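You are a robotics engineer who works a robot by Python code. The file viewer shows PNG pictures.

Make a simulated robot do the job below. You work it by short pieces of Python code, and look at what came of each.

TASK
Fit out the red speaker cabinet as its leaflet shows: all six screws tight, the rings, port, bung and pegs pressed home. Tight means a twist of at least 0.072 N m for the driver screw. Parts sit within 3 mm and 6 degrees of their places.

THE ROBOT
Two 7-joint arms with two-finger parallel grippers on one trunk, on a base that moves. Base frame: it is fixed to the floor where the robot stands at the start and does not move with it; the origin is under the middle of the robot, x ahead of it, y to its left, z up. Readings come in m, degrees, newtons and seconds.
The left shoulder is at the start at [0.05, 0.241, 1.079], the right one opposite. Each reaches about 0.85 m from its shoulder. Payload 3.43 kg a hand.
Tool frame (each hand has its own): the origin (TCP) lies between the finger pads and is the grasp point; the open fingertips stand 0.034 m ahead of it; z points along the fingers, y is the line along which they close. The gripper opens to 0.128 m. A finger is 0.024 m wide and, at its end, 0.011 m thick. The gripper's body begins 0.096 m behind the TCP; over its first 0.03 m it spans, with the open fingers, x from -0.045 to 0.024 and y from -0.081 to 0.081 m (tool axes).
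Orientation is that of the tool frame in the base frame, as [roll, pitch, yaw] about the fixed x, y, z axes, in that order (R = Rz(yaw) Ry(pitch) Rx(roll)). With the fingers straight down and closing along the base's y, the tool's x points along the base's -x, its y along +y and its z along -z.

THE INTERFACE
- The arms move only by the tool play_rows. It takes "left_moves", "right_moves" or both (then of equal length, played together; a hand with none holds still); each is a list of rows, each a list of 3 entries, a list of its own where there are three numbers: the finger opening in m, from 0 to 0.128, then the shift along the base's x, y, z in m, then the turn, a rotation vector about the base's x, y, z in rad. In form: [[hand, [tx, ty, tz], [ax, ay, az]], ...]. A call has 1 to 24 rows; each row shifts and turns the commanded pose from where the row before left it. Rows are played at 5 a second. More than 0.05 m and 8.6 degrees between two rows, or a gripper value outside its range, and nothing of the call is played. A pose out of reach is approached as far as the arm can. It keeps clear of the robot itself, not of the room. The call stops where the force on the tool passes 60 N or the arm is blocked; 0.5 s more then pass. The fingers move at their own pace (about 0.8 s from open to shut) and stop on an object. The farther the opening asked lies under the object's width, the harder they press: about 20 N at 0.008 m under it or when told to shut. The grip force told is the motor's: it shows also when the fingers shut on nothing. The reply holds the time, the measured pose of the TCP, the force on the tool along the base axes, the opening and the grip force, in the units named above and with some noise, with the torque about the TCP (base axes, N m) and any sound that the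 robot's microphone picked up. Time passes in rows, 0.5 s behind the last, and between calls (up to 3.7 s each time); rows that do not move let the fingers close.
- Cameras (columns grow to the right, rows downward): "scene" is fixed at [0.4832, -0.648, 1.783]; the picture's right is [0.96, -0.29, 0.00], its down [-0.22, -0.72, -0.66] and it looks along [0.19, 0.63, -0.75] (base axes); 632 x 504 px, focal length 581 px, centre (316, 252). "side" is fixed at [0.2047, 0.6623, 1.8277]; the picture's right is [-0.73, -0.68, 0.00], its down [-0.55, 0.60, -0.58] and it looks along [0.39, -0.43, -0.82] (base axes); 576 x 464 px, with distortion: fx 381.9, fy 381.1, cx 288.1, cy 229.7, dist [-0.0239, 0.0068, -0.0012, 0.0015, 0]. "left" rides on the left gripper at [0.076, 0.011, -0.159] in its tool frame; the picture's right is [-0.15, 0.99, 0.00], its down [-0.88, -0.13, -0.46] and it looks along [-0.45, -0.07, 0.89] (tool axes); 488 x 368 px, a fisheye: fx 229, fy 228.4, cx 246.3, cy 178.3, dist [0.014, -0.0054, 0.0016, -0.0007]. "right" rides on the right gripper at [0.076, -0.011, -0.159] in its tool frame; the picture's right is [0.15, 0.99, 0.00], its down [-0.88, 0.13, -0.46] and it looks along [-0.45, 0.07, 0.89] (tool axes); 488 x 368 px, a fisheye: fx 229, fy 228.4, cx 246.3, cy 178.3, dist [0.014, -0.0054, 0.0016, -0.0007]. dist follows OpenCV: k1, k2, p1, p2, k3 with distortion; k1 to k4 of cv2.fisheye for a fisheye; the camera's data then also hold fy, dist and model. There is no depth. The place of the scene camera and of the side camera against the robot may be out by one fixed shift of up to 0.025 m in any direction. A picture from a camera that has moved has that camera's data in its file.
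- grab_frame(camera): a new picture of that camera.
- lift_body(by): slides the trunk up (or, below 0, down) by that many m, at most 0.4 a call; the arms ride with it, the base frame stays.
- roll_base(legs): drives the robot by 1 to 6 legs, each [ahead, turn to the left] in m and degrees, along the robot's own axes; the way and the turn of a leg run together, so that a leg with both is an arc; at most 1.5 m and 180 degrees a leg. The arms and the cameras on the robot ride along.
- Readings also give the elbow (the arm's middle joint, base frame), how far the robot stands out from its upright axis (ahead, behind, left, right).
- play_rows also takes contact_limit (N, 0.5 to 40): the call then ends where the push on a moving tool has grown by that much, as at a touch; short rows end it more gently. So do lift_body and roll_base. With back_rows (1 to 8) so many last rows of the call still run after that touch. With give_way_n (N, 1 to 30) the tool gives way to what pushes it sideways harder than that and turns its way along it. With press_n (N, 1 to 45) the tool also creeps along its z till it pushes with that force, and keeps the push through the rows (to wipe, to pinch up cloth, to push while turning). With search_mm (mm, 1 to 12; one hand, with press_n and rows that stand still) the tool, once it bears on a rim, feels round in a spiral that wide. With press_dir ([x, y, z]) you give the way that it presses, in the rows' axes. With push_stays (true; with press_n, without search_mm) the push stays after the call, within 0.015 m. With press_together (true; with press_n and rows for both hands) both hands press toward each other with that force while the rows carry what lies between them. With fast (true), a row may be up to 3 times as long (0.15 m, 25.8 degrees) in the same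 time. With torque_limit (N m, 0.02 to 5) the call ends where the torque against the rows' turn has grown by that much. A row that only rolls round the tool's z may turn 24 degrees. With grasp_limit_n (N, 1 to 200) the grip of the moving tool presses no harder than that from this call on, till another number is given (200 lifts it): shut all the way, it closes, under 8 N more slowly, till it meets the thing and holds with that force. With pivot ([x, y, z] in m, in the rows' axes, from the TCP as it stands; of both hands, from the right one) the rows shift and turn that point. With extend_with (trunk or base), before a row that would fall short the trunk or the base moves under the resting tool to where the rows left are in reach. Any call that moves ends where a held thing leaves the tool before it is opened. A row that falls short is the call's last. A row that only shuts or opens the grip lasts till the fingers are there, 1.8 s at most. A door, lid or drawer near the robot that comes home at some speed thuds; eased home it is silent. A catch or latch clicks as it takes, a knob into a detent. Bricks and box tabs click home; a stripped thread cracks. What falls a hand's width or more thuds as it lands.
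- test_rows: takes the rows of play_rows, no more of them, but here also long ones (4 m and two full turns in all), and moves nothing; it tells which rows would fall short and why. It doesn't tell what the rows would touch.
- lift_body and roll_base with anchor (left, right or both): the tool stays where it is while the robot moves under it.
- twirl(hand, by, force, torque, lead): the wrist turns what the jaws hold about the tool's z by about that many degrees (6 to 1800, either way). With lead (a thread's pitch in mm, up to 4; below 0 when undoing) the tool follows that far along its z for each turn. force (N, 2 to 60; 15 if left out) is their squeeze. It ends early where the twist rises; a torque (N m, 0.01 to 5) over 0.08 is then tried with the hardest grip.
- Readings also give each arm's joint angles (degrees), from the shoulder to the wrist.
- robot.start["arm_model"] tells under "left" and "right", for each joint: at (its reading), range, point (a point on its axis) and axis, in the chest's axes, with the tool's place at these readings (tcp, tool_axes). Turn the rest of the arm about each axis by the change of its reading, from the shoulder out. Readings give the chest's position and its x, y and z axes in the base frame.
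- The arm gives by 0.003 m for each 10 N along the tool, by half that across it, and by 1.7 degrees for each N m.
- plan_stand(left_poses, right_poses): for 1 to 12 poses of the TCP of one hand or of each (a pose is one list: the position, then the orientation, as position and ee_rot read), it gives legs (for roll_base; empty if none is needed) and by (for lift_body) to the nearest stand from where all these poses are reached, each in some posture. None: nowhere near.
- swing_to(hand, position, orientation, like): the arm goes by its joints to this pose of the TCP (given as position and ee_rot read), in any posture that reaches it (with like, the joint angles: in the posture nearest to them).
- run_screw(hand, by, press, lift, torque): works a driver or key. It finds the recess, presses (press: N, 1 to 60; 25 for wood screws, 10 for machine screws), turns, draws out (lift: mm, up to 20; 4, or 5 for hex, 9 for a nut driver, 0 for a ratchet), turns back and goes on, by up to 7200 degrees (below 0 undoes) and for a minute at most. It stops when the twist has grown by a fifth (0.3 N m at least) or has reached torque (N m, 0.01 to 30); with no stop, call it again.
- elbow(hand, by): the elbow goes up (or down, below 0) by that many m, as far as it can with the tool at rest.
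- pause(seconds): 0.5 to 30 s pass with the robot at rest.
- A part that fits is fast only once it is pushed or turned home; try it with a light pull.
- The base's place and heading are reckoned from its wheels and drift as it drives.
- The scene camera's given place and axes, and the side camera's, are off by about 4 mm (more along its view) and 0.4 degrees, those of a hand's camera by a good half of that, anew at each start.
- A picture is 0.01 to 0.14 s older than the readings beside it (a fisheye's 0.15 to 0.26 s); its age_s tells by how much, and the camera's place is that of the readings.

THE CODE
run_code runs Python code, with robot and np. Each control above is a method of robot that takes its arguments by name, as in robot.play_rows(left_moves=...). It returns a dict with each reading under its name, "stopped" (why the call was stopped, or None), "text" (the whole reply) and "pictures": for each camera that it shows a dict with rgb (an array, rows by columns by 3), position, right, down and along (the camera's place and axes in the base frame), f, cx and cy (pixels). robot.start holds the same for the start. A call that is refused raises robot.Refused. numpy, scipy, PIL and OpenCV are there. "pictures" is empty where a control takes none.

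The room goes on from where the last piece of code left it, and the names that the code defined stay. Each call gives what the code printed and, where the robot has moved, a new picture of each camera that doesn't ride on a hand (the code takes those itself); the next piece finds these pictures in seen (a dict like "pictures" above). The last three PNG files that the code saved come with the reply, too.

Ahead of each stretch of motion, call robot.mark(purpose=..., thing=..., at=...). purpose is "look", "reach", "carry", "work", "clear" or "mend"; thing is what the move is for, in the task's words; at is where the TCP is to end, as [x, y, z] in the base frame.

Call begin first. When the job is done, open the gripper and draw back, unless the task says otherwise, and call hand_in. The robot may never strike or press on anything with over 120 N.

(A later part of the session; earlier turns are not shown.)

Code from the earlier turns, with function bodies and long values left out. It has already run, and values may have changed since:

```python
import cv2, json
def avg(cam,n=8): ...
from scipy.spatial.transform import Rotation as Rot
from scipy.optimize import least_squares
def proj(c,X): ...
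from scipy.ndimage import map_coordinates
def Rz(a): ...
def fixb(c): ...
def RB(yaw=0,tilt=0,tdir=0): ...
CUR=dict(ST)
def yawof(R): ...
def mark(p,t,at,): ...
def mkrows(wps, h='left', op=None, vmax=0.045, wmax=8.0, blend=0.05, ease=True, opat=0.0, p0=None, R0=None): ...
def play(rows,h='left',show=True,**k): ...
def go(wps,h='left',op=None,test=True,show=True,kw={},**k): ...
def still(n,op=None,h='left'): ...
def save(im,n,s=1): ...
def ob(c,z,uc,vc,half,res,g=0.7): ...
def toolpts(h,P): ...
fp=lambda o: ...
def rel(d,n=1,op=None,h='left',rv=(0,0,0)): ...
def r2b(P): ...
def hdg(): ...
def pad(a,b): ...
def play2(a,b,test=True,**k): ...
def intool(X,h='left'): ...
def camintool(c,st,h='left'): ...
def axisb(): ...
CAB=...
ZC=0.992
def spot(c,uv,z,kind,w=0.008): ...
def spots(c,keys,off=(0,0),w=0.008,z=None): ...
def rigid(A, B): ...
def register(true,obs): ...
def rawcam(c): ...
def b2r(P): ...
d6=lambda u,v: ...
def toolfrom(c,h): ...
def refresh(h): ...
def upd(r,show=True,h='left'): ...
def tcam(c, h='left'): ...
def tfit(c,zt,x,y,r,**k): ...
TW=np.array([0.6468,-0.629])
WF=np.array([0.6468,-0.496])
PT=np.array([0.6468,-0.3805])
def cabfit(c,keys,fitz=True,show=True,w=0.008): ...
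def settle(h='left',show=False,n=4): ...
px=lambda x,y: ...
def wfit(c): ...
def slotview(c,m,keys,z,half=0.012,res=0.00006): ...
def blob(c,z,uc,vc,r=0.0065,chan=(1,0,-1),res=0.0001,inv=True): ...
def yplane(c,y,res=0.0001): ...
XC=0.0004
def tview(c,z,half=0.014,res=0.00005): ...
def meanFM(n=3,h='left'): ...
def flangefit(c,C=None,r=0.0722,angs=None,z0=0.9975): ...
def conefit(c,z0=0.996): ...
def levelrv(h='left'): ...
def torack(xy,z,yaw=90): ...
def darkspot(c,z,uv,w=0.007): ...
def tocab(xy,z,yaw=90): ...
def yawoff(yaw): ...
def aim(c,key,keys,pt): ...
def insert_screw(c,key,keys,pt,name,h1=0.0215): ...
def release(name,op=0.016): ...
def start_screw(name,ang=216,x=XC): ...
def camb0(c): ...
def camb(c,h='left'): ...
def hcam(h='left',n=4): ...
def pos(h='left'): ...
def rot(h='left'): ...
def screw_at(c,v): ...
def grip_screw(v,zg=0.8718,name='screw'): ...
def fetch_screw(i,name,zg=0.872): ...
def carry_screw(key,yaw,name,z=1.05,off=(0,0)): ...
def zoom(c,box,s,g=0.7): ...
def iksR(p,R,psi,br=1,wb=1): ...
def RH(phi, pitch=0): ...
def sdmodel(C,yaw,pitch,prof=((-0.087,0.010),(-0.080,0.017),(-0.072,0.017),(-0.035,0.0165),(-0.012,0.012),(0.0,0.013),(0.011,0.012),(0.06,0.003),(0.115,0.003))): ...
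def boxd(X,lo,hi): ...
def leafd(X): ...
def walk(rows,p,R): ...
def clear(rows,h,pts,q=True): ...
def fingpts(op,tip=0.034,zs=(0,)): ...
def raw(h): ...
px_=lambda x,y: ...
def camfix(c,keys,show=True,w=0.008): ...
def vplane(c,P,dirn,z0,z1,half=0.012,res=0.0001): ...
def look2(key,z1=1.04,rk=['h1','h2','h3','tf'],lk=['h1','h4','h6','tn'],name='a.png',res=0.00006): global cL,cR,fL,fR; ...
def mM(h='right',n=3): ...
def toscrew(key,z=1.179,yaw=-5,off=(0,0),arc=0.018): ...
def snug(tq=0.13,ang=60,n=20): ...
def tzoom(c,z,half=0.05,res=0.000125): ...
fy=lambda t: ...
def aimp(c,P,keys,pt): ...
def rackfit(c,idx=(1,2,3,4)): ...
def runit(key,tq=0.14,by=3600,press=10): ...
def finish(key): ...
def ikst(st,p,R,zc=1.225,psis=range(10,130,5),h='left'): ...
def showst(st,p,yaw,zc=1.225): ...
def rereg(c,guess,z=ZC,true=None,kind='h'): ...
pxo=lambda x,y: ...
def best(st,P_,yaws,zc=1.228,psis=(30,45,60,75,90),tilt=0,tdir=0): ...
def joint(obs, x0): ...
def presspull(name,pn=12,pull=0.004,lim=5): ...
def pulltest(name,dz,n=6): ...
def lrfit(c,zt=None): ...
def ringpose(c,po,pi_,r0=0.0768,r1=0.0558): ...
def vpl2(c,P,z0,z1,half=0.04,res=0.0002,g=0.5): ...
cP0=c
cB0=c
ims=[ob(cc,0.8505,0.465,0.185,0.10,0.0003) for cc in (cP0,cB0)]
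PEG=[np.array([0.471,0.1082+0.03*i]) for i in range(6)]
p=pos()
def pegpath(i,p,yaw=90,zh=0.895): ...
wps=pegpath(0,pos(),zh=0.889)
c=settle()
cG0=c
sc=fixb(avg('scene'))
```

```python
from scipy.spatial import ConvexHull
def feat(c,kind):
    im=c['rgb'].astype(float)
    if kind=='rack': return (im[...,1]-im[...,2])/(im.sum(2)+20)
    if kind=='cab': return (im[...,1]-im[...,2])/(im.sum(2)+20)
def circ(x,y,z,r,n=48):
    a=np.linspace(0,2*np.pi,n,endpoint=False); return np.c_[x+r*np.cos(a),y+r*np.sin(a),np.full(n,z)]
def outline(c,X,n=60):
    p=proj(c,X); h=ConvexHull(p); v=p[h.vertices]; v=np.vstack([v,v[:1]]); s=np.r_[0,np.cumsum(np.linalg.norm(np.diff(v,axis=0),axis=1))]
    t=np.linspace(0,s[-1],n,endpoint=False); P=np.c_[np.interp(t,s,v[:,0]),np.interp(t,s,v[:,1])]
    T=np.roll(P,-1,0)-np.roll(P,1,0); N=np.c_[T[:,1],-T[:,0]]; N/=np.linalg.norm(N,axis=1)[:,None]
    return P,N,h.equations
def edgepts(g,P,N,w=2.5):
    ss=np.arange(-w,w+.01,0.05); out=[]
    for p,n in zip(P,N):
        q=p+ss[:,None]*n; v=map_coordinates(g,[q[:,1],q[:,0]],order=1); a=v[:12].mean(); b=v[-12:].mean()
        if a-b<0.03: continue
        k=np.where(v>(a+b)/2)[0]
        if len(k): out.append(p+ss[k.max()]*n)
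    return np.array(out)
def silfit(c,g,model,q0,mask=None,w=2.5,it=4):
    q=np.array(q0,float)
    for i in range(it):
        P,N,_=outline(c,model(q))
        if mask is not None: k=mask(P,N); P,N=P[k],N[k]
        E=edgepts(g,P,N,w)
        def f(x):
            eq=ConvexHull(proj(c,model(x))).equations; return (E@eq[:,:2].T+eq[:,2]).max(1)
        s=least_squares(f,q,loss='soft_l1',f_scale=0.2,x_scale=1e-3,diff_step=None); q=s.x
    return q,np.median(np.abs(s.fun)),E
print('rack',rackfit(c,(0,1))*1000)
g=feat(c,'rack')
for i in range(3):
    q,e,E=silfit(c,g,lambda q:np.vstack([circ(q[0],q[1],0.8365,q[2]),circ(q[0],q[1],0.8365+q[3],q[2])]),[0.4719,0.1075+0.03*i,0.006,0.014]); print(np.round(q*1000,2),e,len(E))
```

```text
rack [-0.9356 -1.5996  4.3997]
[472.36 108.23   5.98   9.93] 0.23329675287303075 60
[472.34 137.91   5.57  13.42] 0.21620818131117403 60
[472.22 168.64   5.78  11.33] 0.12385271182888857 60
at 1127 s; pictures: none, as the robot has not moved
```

```python
ims=[]
for cc,idx in ((cP0,(0,1,2,3,4,5)),(cB0,(0,1,2,3)),(cG0,(0,1))):
    rf=rackfit(cc,idx); print('rack',np.round(rf*1000,2)); zr=0.8365+(rf[2] if len(idx)>2 else 0)
    g=feat(cc,'rack'); EE=[]
    for i in range(3):
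        q,e,E=silfit(cc,g,lambda q:np.vstack([circ(q[0],q[1],zr,q[2]),circ(q[0],q[1],zr+q[3],q[2])]),[0.4719,0.1075+0.03*i,0.006,0.013]); print(np.round(q*1000,2),round(e,2),len(E)); EE.append(E)
    EE=np.vstack(EE); x0,y0=(EE.mean(0)-[25,40]).astype(int)
    im=zoom(cc,(x0,y0,x0+50,y0+80),9).copy()
    for p in EE: cv2.circle(im,tuple(((p-[x0,y0]+.5)*9).astype(int)),1,(0,0,255),-1)
    ims.append(im)
save(np.hstack(ims),'a.png')
```

```text
rack [-2.89  1.42 -0.61]
[469.81 108.88   6.08  12.66] 0.14 60
[469.73 139.09   6.1   12.32] 0.15 60
[469.72 169.27   6.05  12.11] 0.15 60
rack [ 9.28 -7.63 14.14]
[472.96 106.8    6.53   0.66] 0.17 50
[478.44 130.48   5.64  12.43] 0.09 60
[478.52 158.68   5.73  13.96] 0.1 56
rack [-0.94 -1.6   4.4 ]
[472.36 108.24   5.98   9.85] 0.24 60
[472.35 137.94   5.58  13.16] 0.2 60
[472.22 168.65   5.79  11.19] 0.11 60
at 1127 s; pictures: a.png
```

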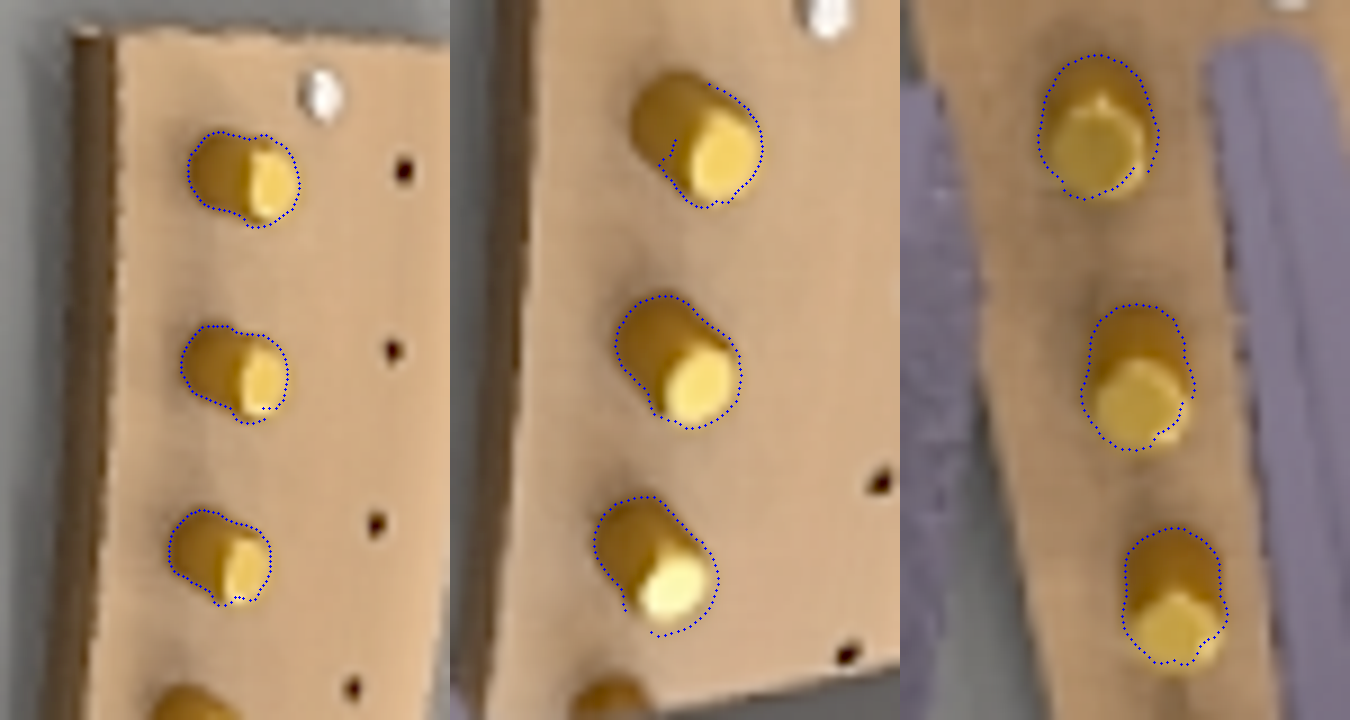

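```python
T=np.array([0.4723,0.1084,0.8722]); mark('reach','pegs',T)
r=go([(np.r_[T[:2],0.882],RB(90)),(T,RB(90))],op=0.018,vmax=0.008,blend=0.003,kw=dict(contact_limit=3))
c=hcam(); cG1=c
g=feat(c,'rack'); zr=pos()[2]-0.8365
q,e,E=silfit(tcam(c),g,lambda q:np.vstack([circ(q[0],q[1],zr,q[2]),circ(q[0],q[1],zr-0.0125,q[2])]),[0,0,0.006]); print('in tool',np.round(q*1000,2),e)
save(tzoom(c,zr,0.02,0.00005),'a.png')
```

```text
t 1128.7 stop: None | p [0.4729 0.1095 0.8734] rpy [-0.  -0.2 90.1] open 0.0184 grip 0.1 F [ 0.4  0.6 -0.2] M [-0.019  0.007 -0.03 ] 
   q [69.1, 138.0, -112.5, 114.1, -89.8, 50.5, -92.0] elb [0.24 0.08 1.3 ] chest [ 0.1848 -0.4058  1.2284]
   * left joints allow a turn about the tool's z of : [80.0, -260.0]
   * stops so far : 1
in tool [ 0.98 -0.84  5.96] 0.2194847358451142
at 1129 s; pictures: scene, side, a.png
```

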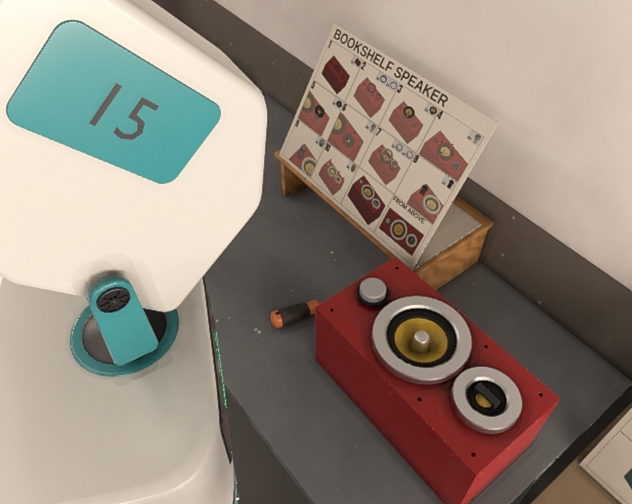

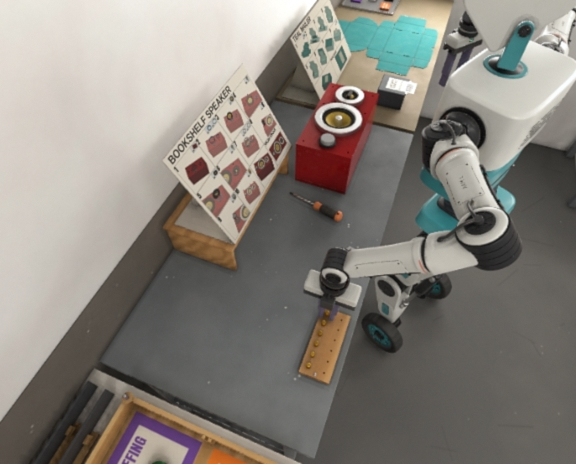

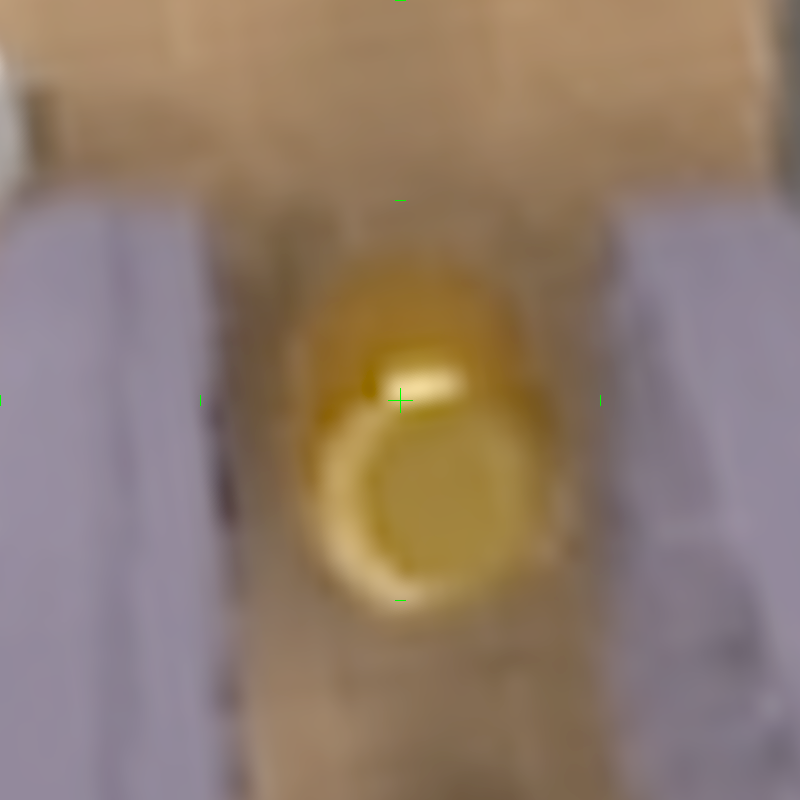

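```python
dd=rot().apply([q[0]-XC,q[1],0]); dd[2]=-0.0008
mark('reach','pegs',pos()+dd)
r=play(rel(dd,1,op=0.015)+still(3,op=0.002))
zr=pos()[2]-0.8365; cG2=hcam()
def tohole(k,yaw=90,zh=1.052):
    p=pos(); H=np.array(CAB[k])+[-0.001,0.0005]
    return [((p[0],p[1],0.925),RB(90)),((0.525,p[1]-0.06,0.965),RB(90)),((0.60,-0.26,1.075),RB(90)),((*H,1.072),RB(yaw)),((*H,zh),RB(yaw))]
if CUR['left_opening']>0.008:
    mark('carry','pegs',np.r_[CAB['h1'],1.052])
    r=play(rel((0,0,0.004),1)+rel((0,0,0.014),2),contact_limit=6)
    if not r['stopped']:
        r=go(tohole('h1'))
        c=settle(); cG3=c
        save(zoom(c,(170,90,330,220),6),'a.png'); save(np.hstack([tzoom(cG2,zr,0.02,0.00006),tzoom(c,zr,0.02,0.00006)]),'b.png')
        sc=fixb(avg('scene')); save(zoom(sc,(300,250,390,330),9),'c.png')
```

```text
t 1129.9 stop: None | p [0.4729 0.1078 0.8702] rpy [-0.  -0.2 90. ] open 0.0118 grip 20.3 F [ 0.6 -0.6 -1.2] M [0.026 0.012 0.03 ] 
   q [69.2, 137.7, -112.8, 114.1, -90.1, 50.2, -91.6] elb [0.24 0.08 1.3 ] chest [ 0.1849 -0.4058  1.2283]
   * left_mean force : [-0.33, -0.16, -0.46]
   * right_mean force : [-0.11, -0.52, -0.33]
   * left joints allow a turn about the tool's z of : [80.0, -260.0]
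   * stops so far : 1
t 1131.1 stop: None | p [0.4732 0.1078 0.8892] rpy [ 0.  -0.2 90. ] open 0.0118 grip 19.3 F [ 0.7  0.4 -0.7] M [ 0.021 -0.029 -0.02 ] 
   q [67.6, 139.7, -109.2, 115.5, -88.0, 52.4, -92.7] elb [0.24 0.07 1.31] chest [ 0.1849 -0.4059  1.2283]
   * left joints allow a turn about the tool's z of : [70.0, -360.0]
   * stops so far : 1
t 1134.6 stop: None | p [ 0.5708 -0.3607  1.0536] rpy [ 0.3  0.3 90. ] open 0.0118 grip 20.6 F [ 0.3 -0.2 -0.4] M [0.004 0.009 0.   ] 
   q [85.8, 54.8, -71.1, 130.9, -81.3, 103.0, 11.9] elb [ 0.61 -0.07  1.22] chest [ 0.1849 -0.4056  1.2246]
   * left joints allow a turn about the tool's z of : [180.0, -160.0]
   * stops so far : 1
at 1135 s; pictures: scene, side, a.png, b.png, c.png
```

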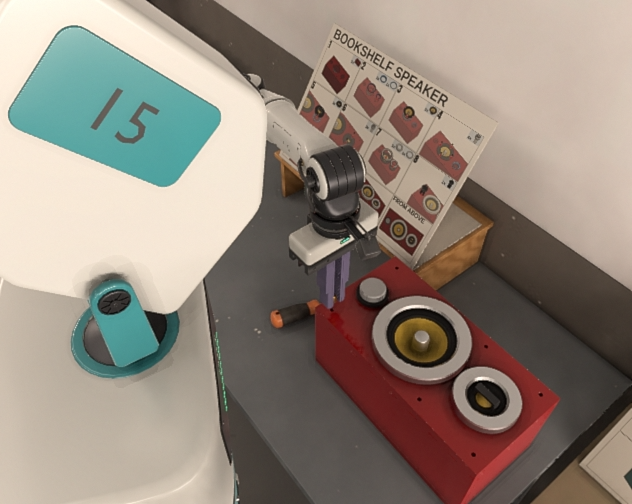

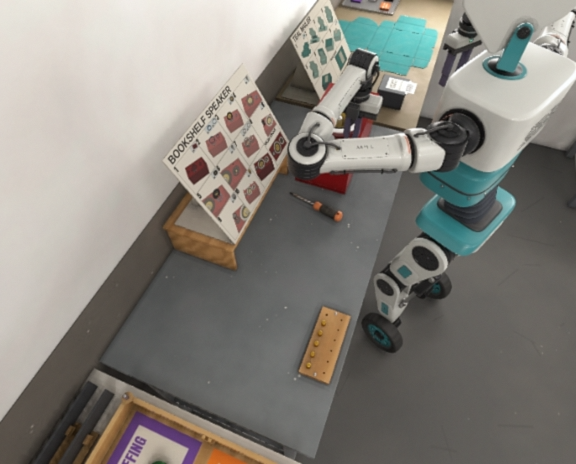

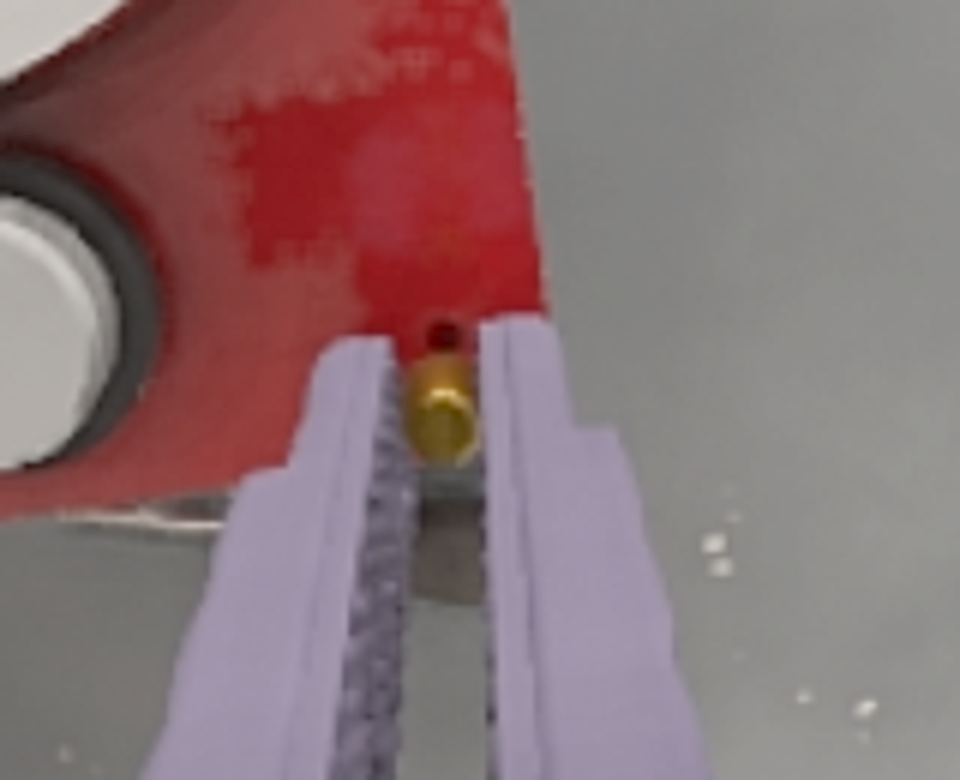

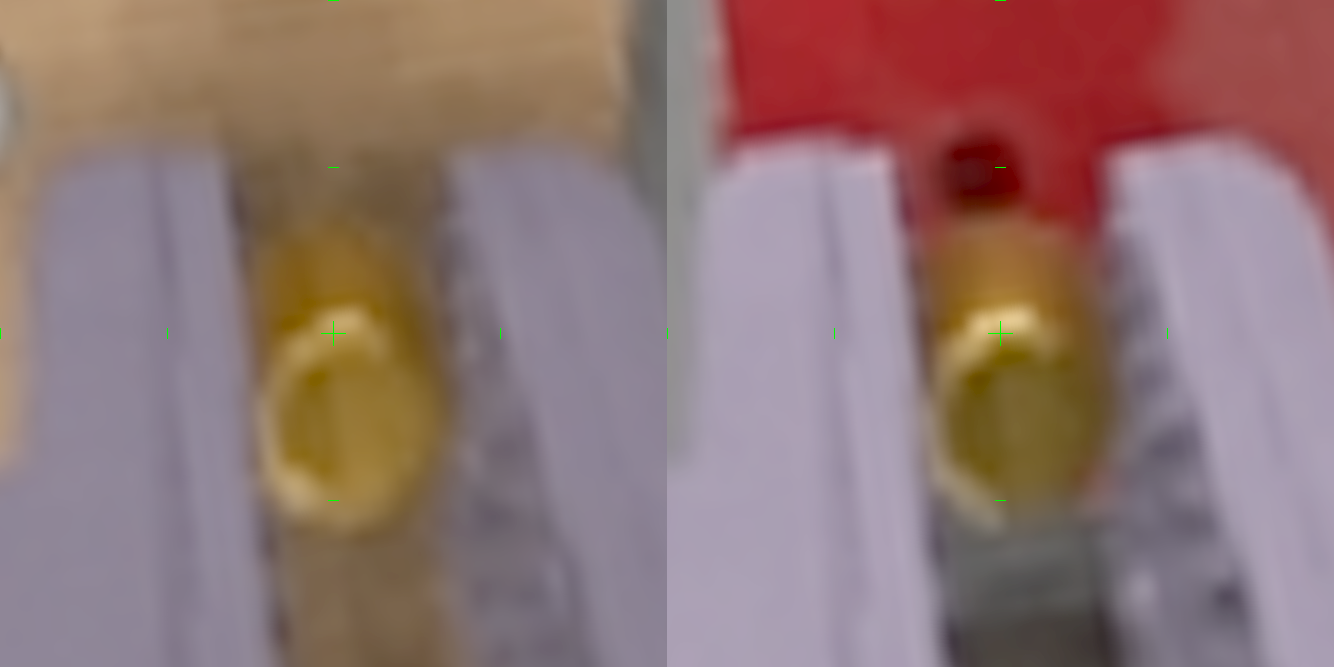

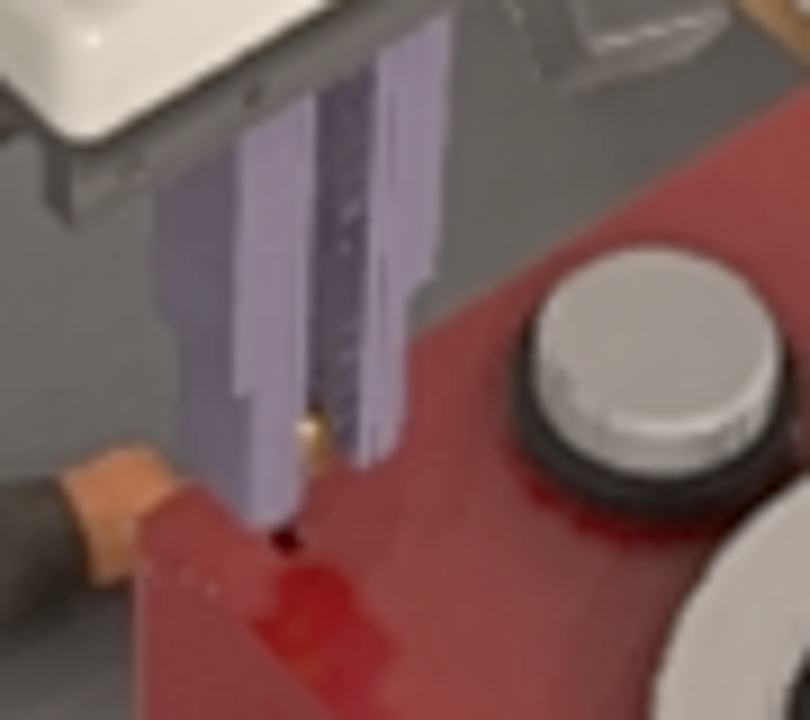

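```python
def pegintool(c,zr,H=0.0133,show=True):
    t=tcam(c); im=c['rgb'].astype(float); g=(im[...,1]-im[...,2])/(im.sum(2)+20)
    q,e,E=silfit(t,g,lambda q:np.vstack([circ(q[0],q[1],zr,q[2]),circ(q[0],q[1],zr-H+0.001,q[2])]),[0.0004,0,0.006],w=2.0)
    if show: print('peg in tool',np.round(q*1000,2),round(e,2),len(E))
    return q,E
for cc in (cG2,cG3):
    q,E=pegintool(cc,zr)
x0,y0=228,138; im=zoom(c,(x0,y0,x0+32,y0+36),20).copy()
for p in E: cv2.circle(im,tuple(((p-[x0,y0]+.5)*20).astype(int)),2,(0,0,255),-1)
print(spots(c,['h1','h2'],w=0.008))
d,h,qq=aimp(c,CAB['h1'],['h1','h2'],(q[0],q[1],zr))
m,qq,uv=cabfit(c,['h1','h2']); cv2.circle(im,tuple(((uv['h1']-[x0,y0]+.5)*20).astype(int)),3,(0,255,0),-1)
save(im,'a.png'); save(zoom(c,(0,0,488,368),2),'b.png')
```

```text
peg in tool [ 0.73 -0.45  5.35] 0.15 60
peg in tool [ 0.77 -0.5   5.17] 0.15 60
{'h1': array([ 0.5708, -0.3611]), 'h2': array([ 0.7188, -0.3613])}
cab du,dv mm [-2.84  0.95] deg -0.074 dz 1.59 {'h1': [0.0, 0.0], 'h2': [-0.0, 0.0]}
aim [-0.52  0.31] point over baffle 26.1 yaw err -90.1
cab du,dv mm [-2.84  0.95] deg -0.074 dz 1.59 {'h1': [0.0, 0.0], 'h2': [-0.0, 0.0]}
at 1135 s; pictures: a.png, b.png
```

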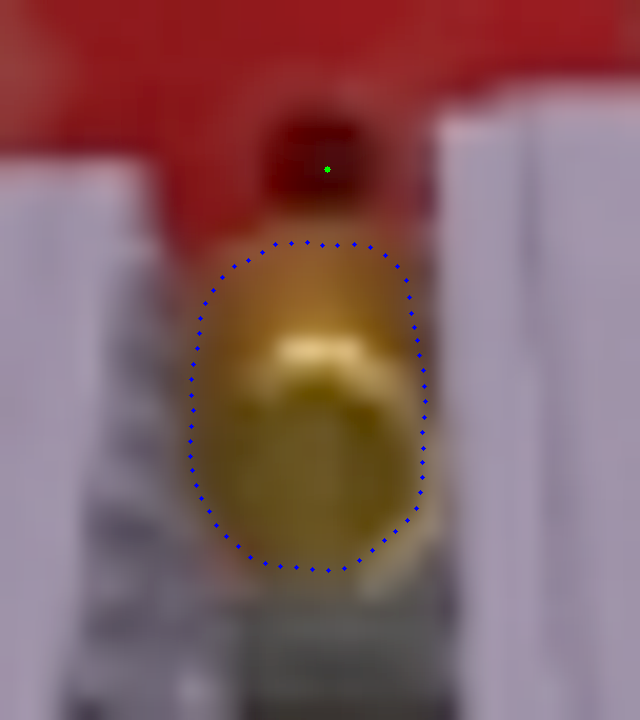

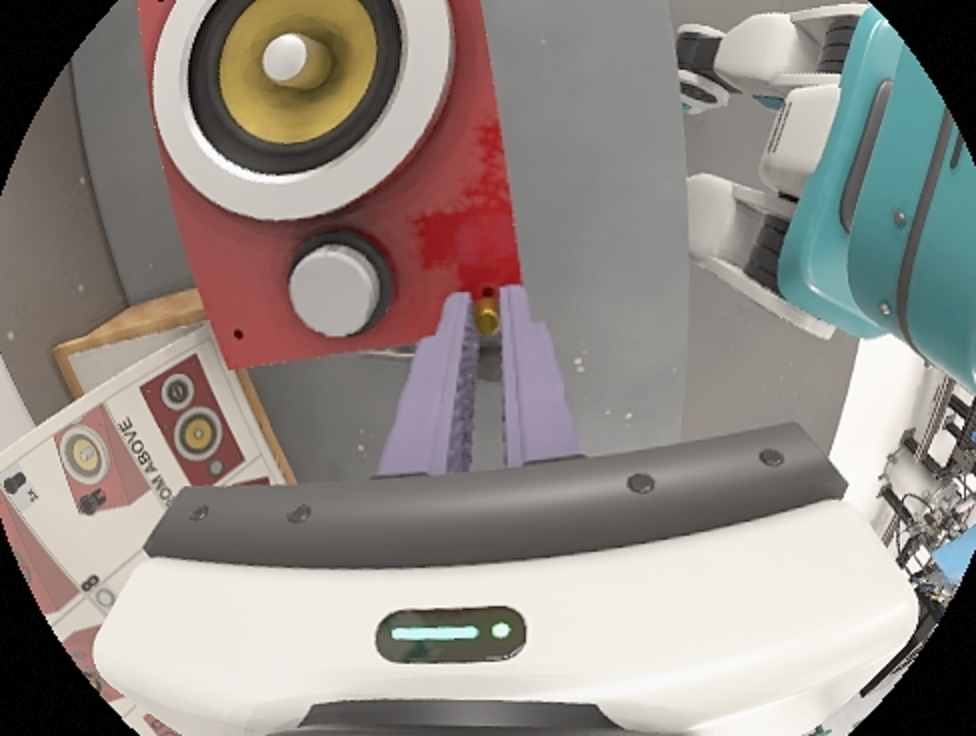

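```python
def holefit(c,uv0,z=ZC,r=0.0032,show=False):
    im=c['rgb'].astype(float); R_=im[...,0]; u,v=uv0
    for it in range(4):
        pts=[]; rs=np.arange(0.0,0.0056,0.0001)
        for a in np.radians(np.arange(0,360,10)):
            p=proj(c,np.c_[u+rs*np.cos(a),v+rs*np.sin(a),np.full(len(rs),z)]); val=np.stack([map_coordinates(im[...,k],[p[:,1],p[:,0]],order=1) for k in range(3)],1)
            o=val[-6:].mean(0); lo=val[:20,0].min()
            if o[0]<1.55*o[1] or o[0]<1.45*o[2] or o[1]>1.35*o[2]+6 or o[0]-lo<25: continue
            th=(o[0]+lo)/2; k=np.where(val[:,0]<th)[0]
            if len(k) and k.max()<len(rs)-2:
                k=k.max(); rr=rs[k]+0.0001*(th-val[k,0])/(val[k+1,0]-val[k,0]); pts.append((u+rr*np.cos(a),v+rr*np.sin(a)))
        pts=np.array(pts)
        s=least_squares(lambda q:np.r_[np.hypot(pts[:,0]-q[0],pts[:,1]-q[1])-q[2],2*(q[2]-r)],[u,v,r],loss='soft_l1',f_scale=0.0002,x_scale=1e-3); u,v=s.x[:2]
    if show: print('hole',np.round(s.x*1000,2),len(pts))
    return s.x[:2]
def holeaim(c,key,other,pt,show=True):
    o=spots(c,[key]+other); o={k:holefit(c,o[k],show=show) for k in o}
    ks=list(o); uv=np.array([proj(c,[*o[k],ZC])[0] for k in ks]); T=np.array([CAB[k] for k in ks]); c0=np.array(CAB[key])
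    w=np.array([3.]+[1.]*(len(ks)-1))[:,None]
    f=lambda q:((proj(c,np.c_[(T-c0)@Rz(q[2])[:2,:2].T+c0+q[:2],np.full(len(T),ZC+q[3])])-uv)*w).ravel()
    q=least_squares(f,np.zeros(4)).x; t=toolpts('left',pt); d=c0+q[:2]-t[:2]; h=t[2]-ZC-q[3]
    print('q',np.round(q*[1000,1000,57.3,1000],2),'aim',np.round(d*1000,2),'over baffle',round(h*1000,1)); return d,h,q
for it in range(2):
    c=hcam('left',6); d,h,qq=holeaim(c,'h1',['h2'],(0.00075,0,zr))
print(yawof(rot()))
```

```text
hole [ 570.91 -361.46    2.82] 27
hole [ 718.86 -361.3     3.05] 36
q [-2.47  0.77  0.06  1.41] aim [0.14 0.02] over baffle 26.3
hole [ 570.92 -361.47    2.83] 27
hole [ 718.85 -361.3     3.06] 36
q [-2.46  0.77  0.06  1.39] aim [0.15 0.02] over baffle 26.4
[ 0.2783  0.2389 90.0232]
at 1135 s; pictures: none, as the robot has not moved
```

```python
cA=c; qA=qq; o2=holefit(c,spots(c,['h2'])['h2'],z=ZC+qq[3]); h1A=np.array(CAB['h1'])+qq[:2]
mark('carry','pegs',pos()+[0,0,-0.026])
r=play(rel(np.r_[d,-0.014],4),contact_limit=3)
c=settle()
o2b_=holefit(c,o2,z=ZC+qA[3]); t=toolpts('left',(0.00075,0,zr))
print('drift',np.round((o2b_-o2)*1000,2),'aim',np.round((h1A+o2b_-o2-t[:2])*1000,2),'h',t[2]-ZC-qA[3])
save(tzoom(c,zr,0.02,0.00005),'a.png')
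sc=fixb(avg('scene')); save(zoom(sc,(310,280,360,330),16),'c.png')
```

```text
t 1136.2 stop: None | p [ 0.5716 -0.362   1.0382] rpy [ 0.3  0.2 90.1] open 0.0118 grip 19.7 F [ 0.1 -0.4 -0.4] M [-0.02  -0.025 -0.03 ] 
   q [83.9, 55.0, -72.2, 131.4, -83.9, 101.7, 11.7] elb [ 0.61 -0.07  1.21] chest [ 0.185  -0.4058  1.2246]
   * left joints allow a turn about the tool's z of : [180.0, -160.0]
   * stops so far : 1
drift [-0.05 -0.68] aim [-0.46  0.3 ] h 0.011331174843875896
at 1137 s; pictures: scene, side, a.png, c.png
```

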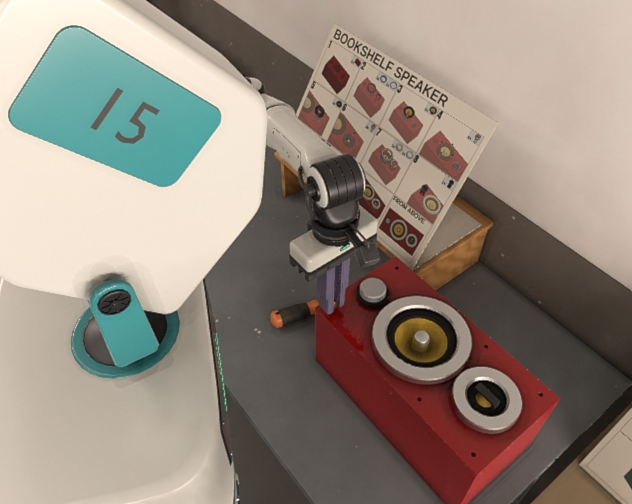

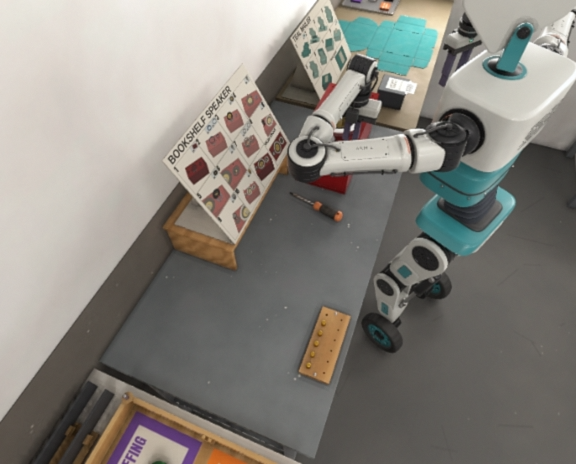

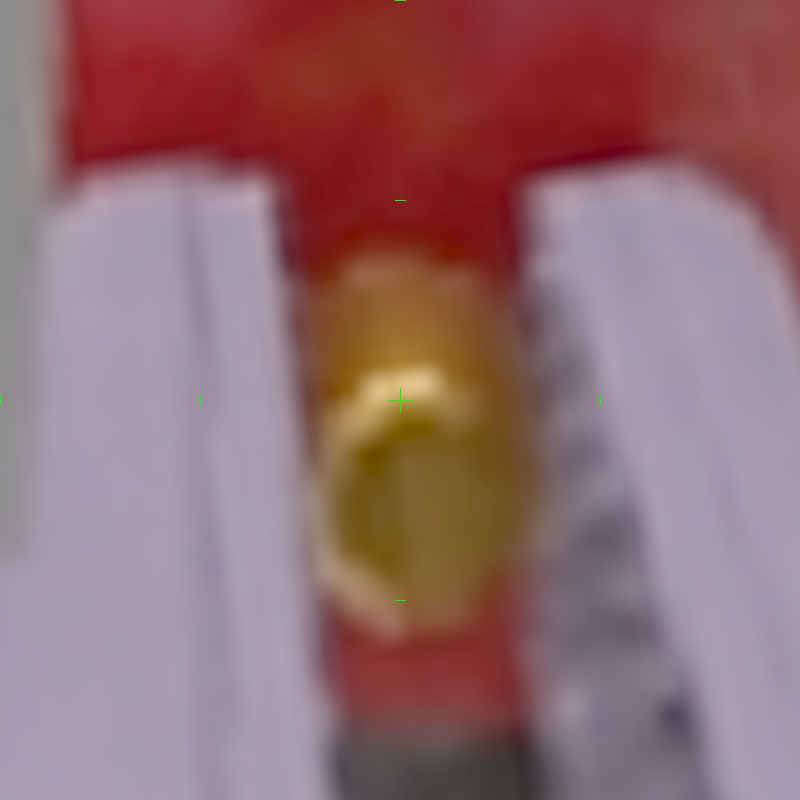

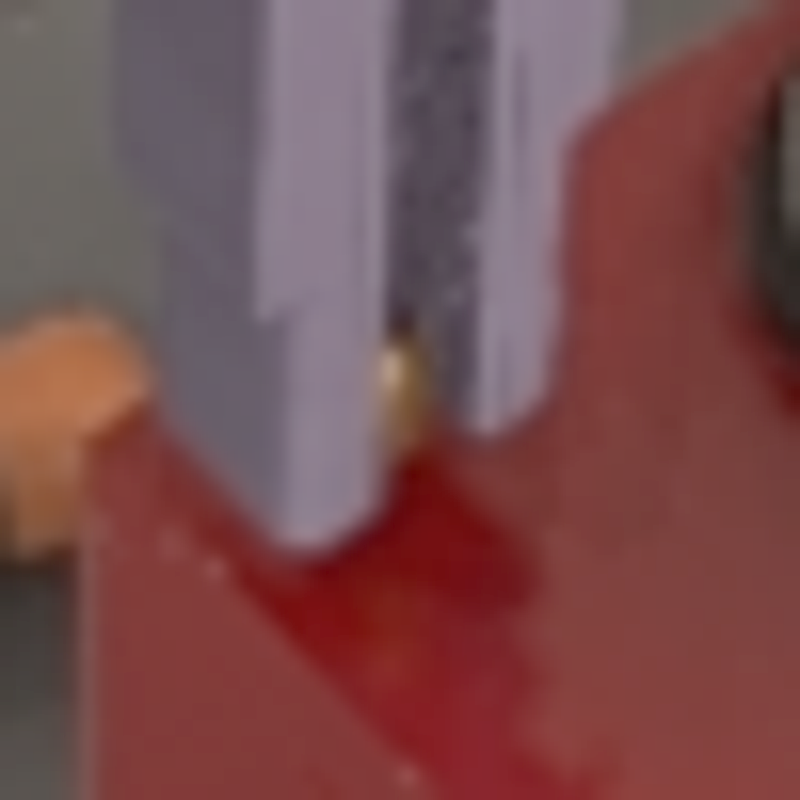

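```python
def modelpts():
    X=[];N=[]
    for v in np.arange(-0.69,-0.345,0.004):
        X+=[(0.557,v,ZC),(0.737,v,ZC)]; N+=[(-1,0,0),(1,0,0)]
    for u in np.arange(0.562,0.734,0.003):
        X+=[(u,-0.342,ZC),(u,-0.695,ZC)]; N+=[(0,1,0),(0,-1,0)]
    for C,r,z in ((WF,0.0772,0.013),(TW,0.0493,0.013),(WF,0.0555,0.012),(PT,0.028,0.007)):
        for a in np.arange(0,2*np.pi,0.004/r):
            X.append((C[0]+r*np.cos(a),C[1]+r*np.sin(a),ZC+z)); N.append((np.cos(a),np.sin(a),0))
    return np.array(X),np.array(N,float)
MX,MN=modelpts()
def handmask(c):
    im=c['rgb'].astype(int); m=((im[...,2]>im[...,1]+6)&(im[...,2]>im[...,0]-4)).astype(np.uint8); m[:,:170]=0; m[:,320:]=0; m[:135]=0
    m=cv2.dilate(m,np.ones((7,7),np.uint8)); yy,xx=np.mgrid[:368,:488]
    m[yy>238-(xx-90)*0.1]=1; m[np.hypot(xx-246,yy-178)>238]=1; m[:3]=1; m[135:175,230:258]=1
    return m
def profs(c,X,N,w):
    ss=np.arange(-w,w+1e-6,0.0001); P=X[:,None]+ss[None,:,None]*N[:,None]; uv=proj(c,P.reshape(-1,3)).reshape(len(X),len(ss),2)
    ok=np.isfinite(uv).all((1,2))&(uv[...,0].min(1)>2)&(uv[...,0].max(1)<485)&(uv[...,1].min(1)>2)&(uv[...,1].max(1)<365); uv=np.nan_to_num(uv)
    g=cv2.GaussianBlur(c['rgb'].astype(np.float32)[...,1],(0,0),0.5)
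    val=map_coordinates(g,[uv[...,1],uv[...,0]],order=3,mode='nearest'); mk=map_coordinates(handmask(c),[uv[...,1],uv[...,0]],order=0,mode='nearest').max(1)
    return ss,val,ok&(mk==0)
def edge1(c,X,N,w):
    ss,val,ok=profs(c,X,N,w); dv=np.gradient(val,axis=1); i=np.abs(dv).argmax(1); pk=dv[np.arange(len(X)),i]
    ww=np.clip(dv*np.sign(pk)[:,None]-0.5*np.abs(pk)[:,None],0,None)*(np.abs(ss[None]-ss[i][:,None])<0.002); s=(ww*ss).sum(1)/(ww.sum(1)+1e-9)
    ok&=(np.abs(pk)>1.0)&(np.abs(s)<w-0.001); return X+s[:,None]*N,pk,ok
def xf(X,q,c0): return Rot.from_rotvec([q[4],q[5],q[2]]).apply(X-c0)+c0+[q[0],q[1],q[3]]
def mkref(c,key,q):
    # edge points of the reference picture, in cabinet coordinates
    c0=np.r_[CAB[key],ZC]; q6=np.r_[q,0,0]; E,pk,ok=edge1(c,xf(MX,q6,c0),MN,0.0035)
    E=Rot.from_rotvec([0,0,q[2]]).inv().apply(E-c0-[q[0],q[1],q[3]])+c0
    return dict(E=E[ok],N=MN[ok],pk=pk[ok],q=q6,key=key)
def track(c,ref,pt,show=True):
    c0=np.r_[CAB[ref['key']],ZC]; q=ref['q'].copy(); cp=np.array(c['position'])
    for it in range(3):
        X=xf(ref['E'],q,c0); E,pk,ok=edge1(c,X,ref['N'],0.003); ok&=pk*ref['pk']>0
        E,N,E0_=E[ok],ref['N'][ok],ref['E'][ok]; ray=E-cp
        def f(x):
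            Y=xf(E0_,x,c0); Hh=cp+ray*((Y[:,2]-cp[2])/ray[:,2])[:,None]; return np.r_[((Hh-Y)*N).sum(1)/0.0002,x[4:]/0.002]
        s=least_squares(f,q,loss='cauchy',f_scale=1.0,x_scale=[1e-3,1e-3,1e-2,1e-3,1e-2,1e-2]); q=s.x
    t=toolpts('left',pt); Hh=c0+[q[0],q[1],q[3]]; ax=rot().apply([0,0,1]); h=t[2]-Hh[2]; d=Hh[:2]-t[:2]
    if show: print('track n',ok.sum(),'res',round(np.median(np.abs(s.fun))*0.2,3),'q',np.round(q*[1000,1000,57.3,1000,57.3,57.3],2),'aim',np.round(d*1000,2),'over baffle',round(h*1000,1))
    return d,h,q,proj(c,E)
REF=mkref(cA,'h1',qA); print(len(REF['E']))
for it in range(2):
    c=hcam('left',6); d,h,q,uv=track(c,REF,(0.00075,0,zr))
im=zoom(c,(0,0,488,368),2.5).copy()
for p in uv: cv2.circle(im,tuple(((p+.5)*2.5).astype(int)),1,(0,255,0),-1)
save(im,'a.png')
```

```text
223
track n 208 res 0.163 q [-2.07  0.13  0.14  0.74 -0.04 -0.06] aim [-0.02  0.34] over baffle 12.0
track n 207 res 0.164 q [-2.08  0.13  0.14  0.75 -0.04 -0.05] aim [-0.02  0.35] over baffle 12.0
at 1137 s; pictures: a.png
```

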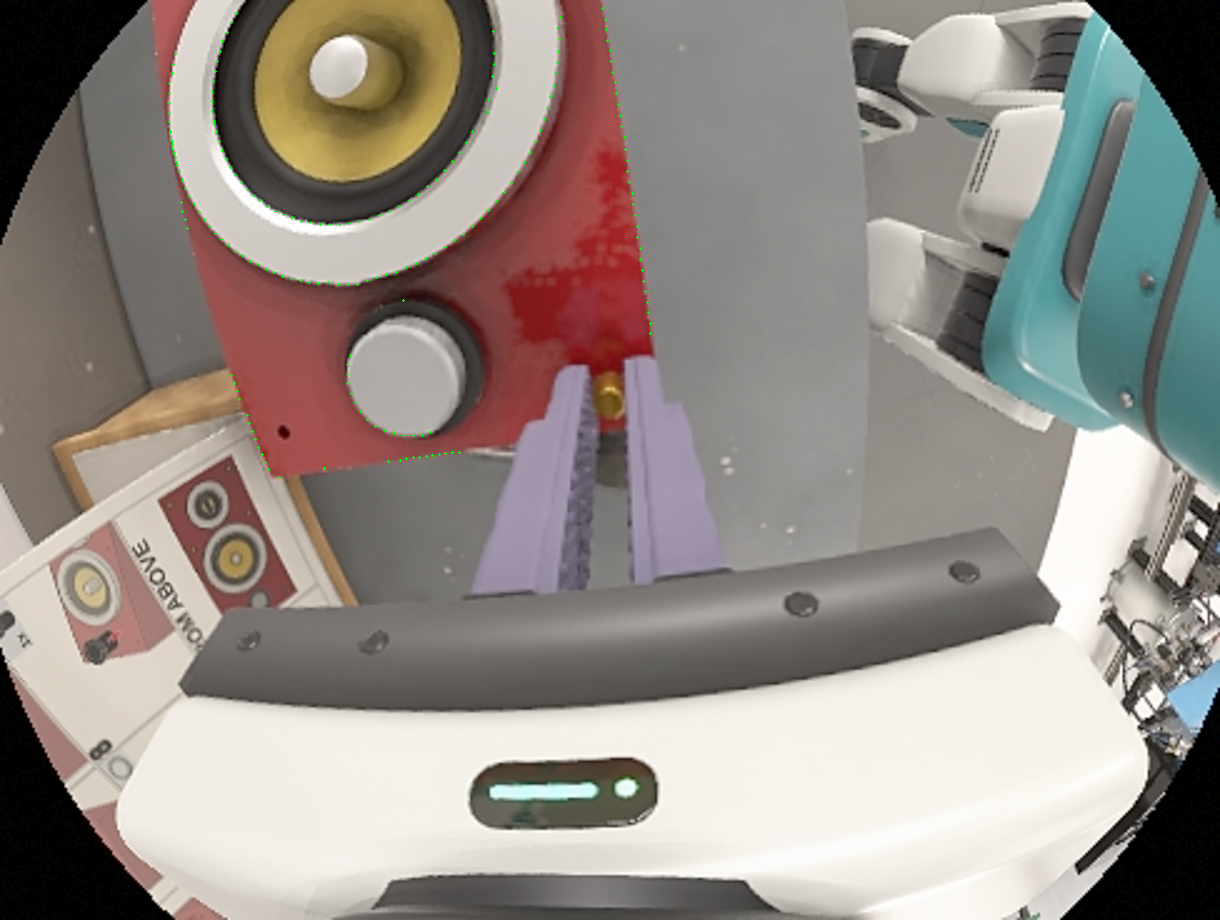

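```python
mark('carry','pegs',pos()+[0,0,-0.012])
r=play(rel(np.r_[d,-0.001],1)+rel((0,0,-0.012),12),contact_limit=3)
c=hcam('left',6); d,h,q,uv=track(c,REF,(0.00075,0,zr)); qp,E=pegintool(c,zr)
save(tzoom(c,zr,0.02,0.00005),'a.png')
```

```text
t 1139.3 stop: stopped in row 11 (left hand): the force on the tool changed by as much as was asked; the commanded pose now lies on the row's line, as far along as the tool got | p [ 0.571  -0.3616  1.0303] rpy [ 0.3  0.1 90.1] open 0.0118 grip 19.9 F [ 0.5 -0.1  0.6] M [0.057 0.011 0.03 ] 
   q [82.8, 55.4, -72.8, 131.8, -85.3, 100.9, 11.4] elb [ 0.61 -0.07  1.21] chest [ 0.185  -0.4058  1.2246]
   * left joints allow a turn about the tool's z of : [180.0, -160.0]
   * stops so far : 1
   * stopped in row 11 (left hand) : the force on the tool changed by as much as was asked; the commanded pose now lies on the row's line, as far along as the tool got
track n 200 res 0.151 q [-2.5   0.19  0.07  1.    0.09  0.04] aim [-0.01 -0.04] over baffle 3.6
peg in tool [ 1.39 -0.45  5.26] 0.19 60
at 1139 s; pictures: scene, side, a.png
```

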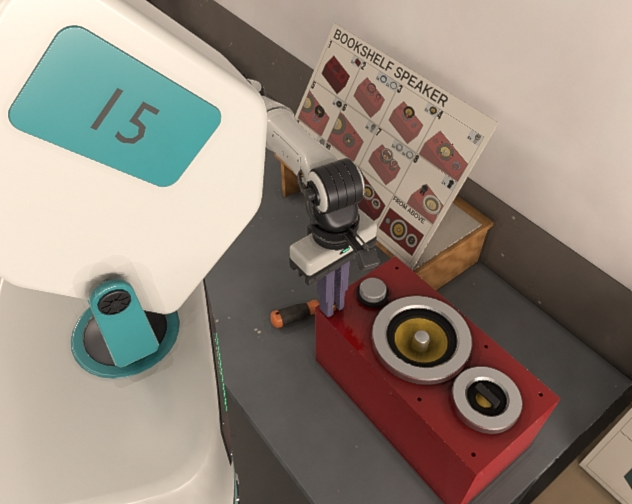

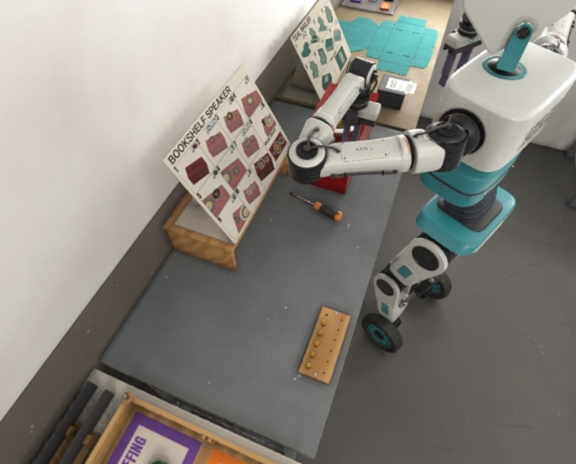

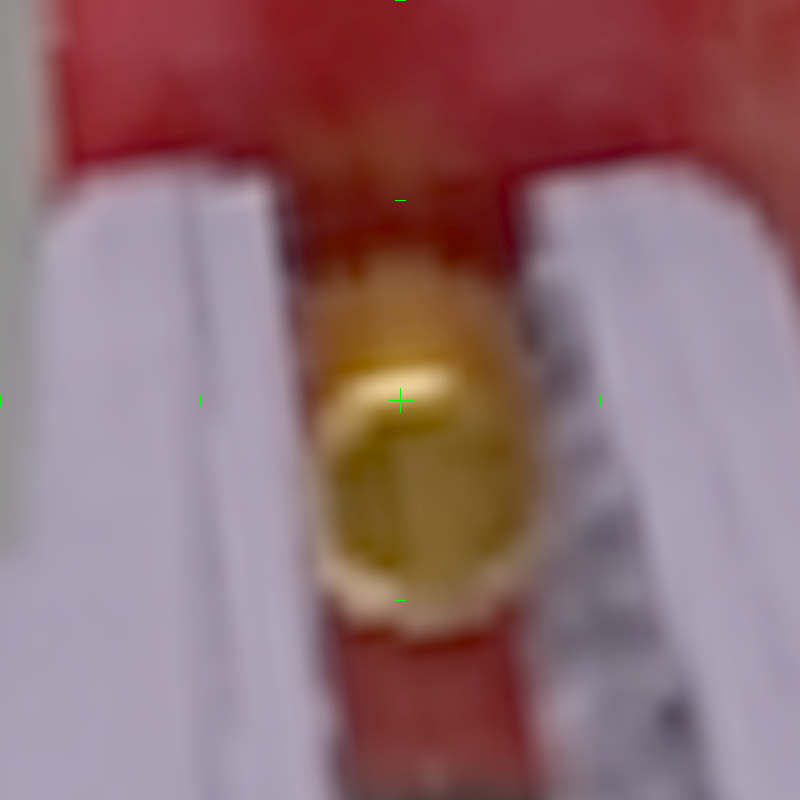

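```python
mark('work','pegs',pos()+[0,0,-0.003])
r=play(still(5),press_n=7)
c=hcam('left',6); d,h,q,uv=track(c,REF,(0.00075,0,zr)); qp,E=pegintool(c,zr)
save(tzoom(c,zr,0.02,0.00005),'a.png')
sc=fixb(avg('scene')); save(zoom(sc,(310,280,360,330),16),'c.png')
```

```text
t 1140.5 stop: None | p [ 0.5711 -0.3606  1.0281] rpy [ 0.1  0.2 90.1] open 0.0118 grip 20.2 F [0.7 1.2 6.6] M [0.018 0.047 0.   ] 
   q [82.5, 55.4, -72.9, 131.8, -85.7, 100.8, 11.4] elb [ 0.61 -0.07  1.21] chest [ 0.1845 -0.4057  1.2247]
   * left_mean force : [-0.18, 1.01, 4.82]
   * right_mean force : [0.11, 0.01, 0.31]
   * left joints allow a turn about the tool's z of : [180.0, -160.0]
   * stops so far : 1
track n 197 res 0.165 q [-2.12  1.35 -0.02  0.25  0.11  0.03] aim [0.11 0.11] over baffle 2.2
peg in tool [ 1.21 -0.55  5.24] 0.23 60
at 1141 s; pictures: scene, side, a.png, c.png
```

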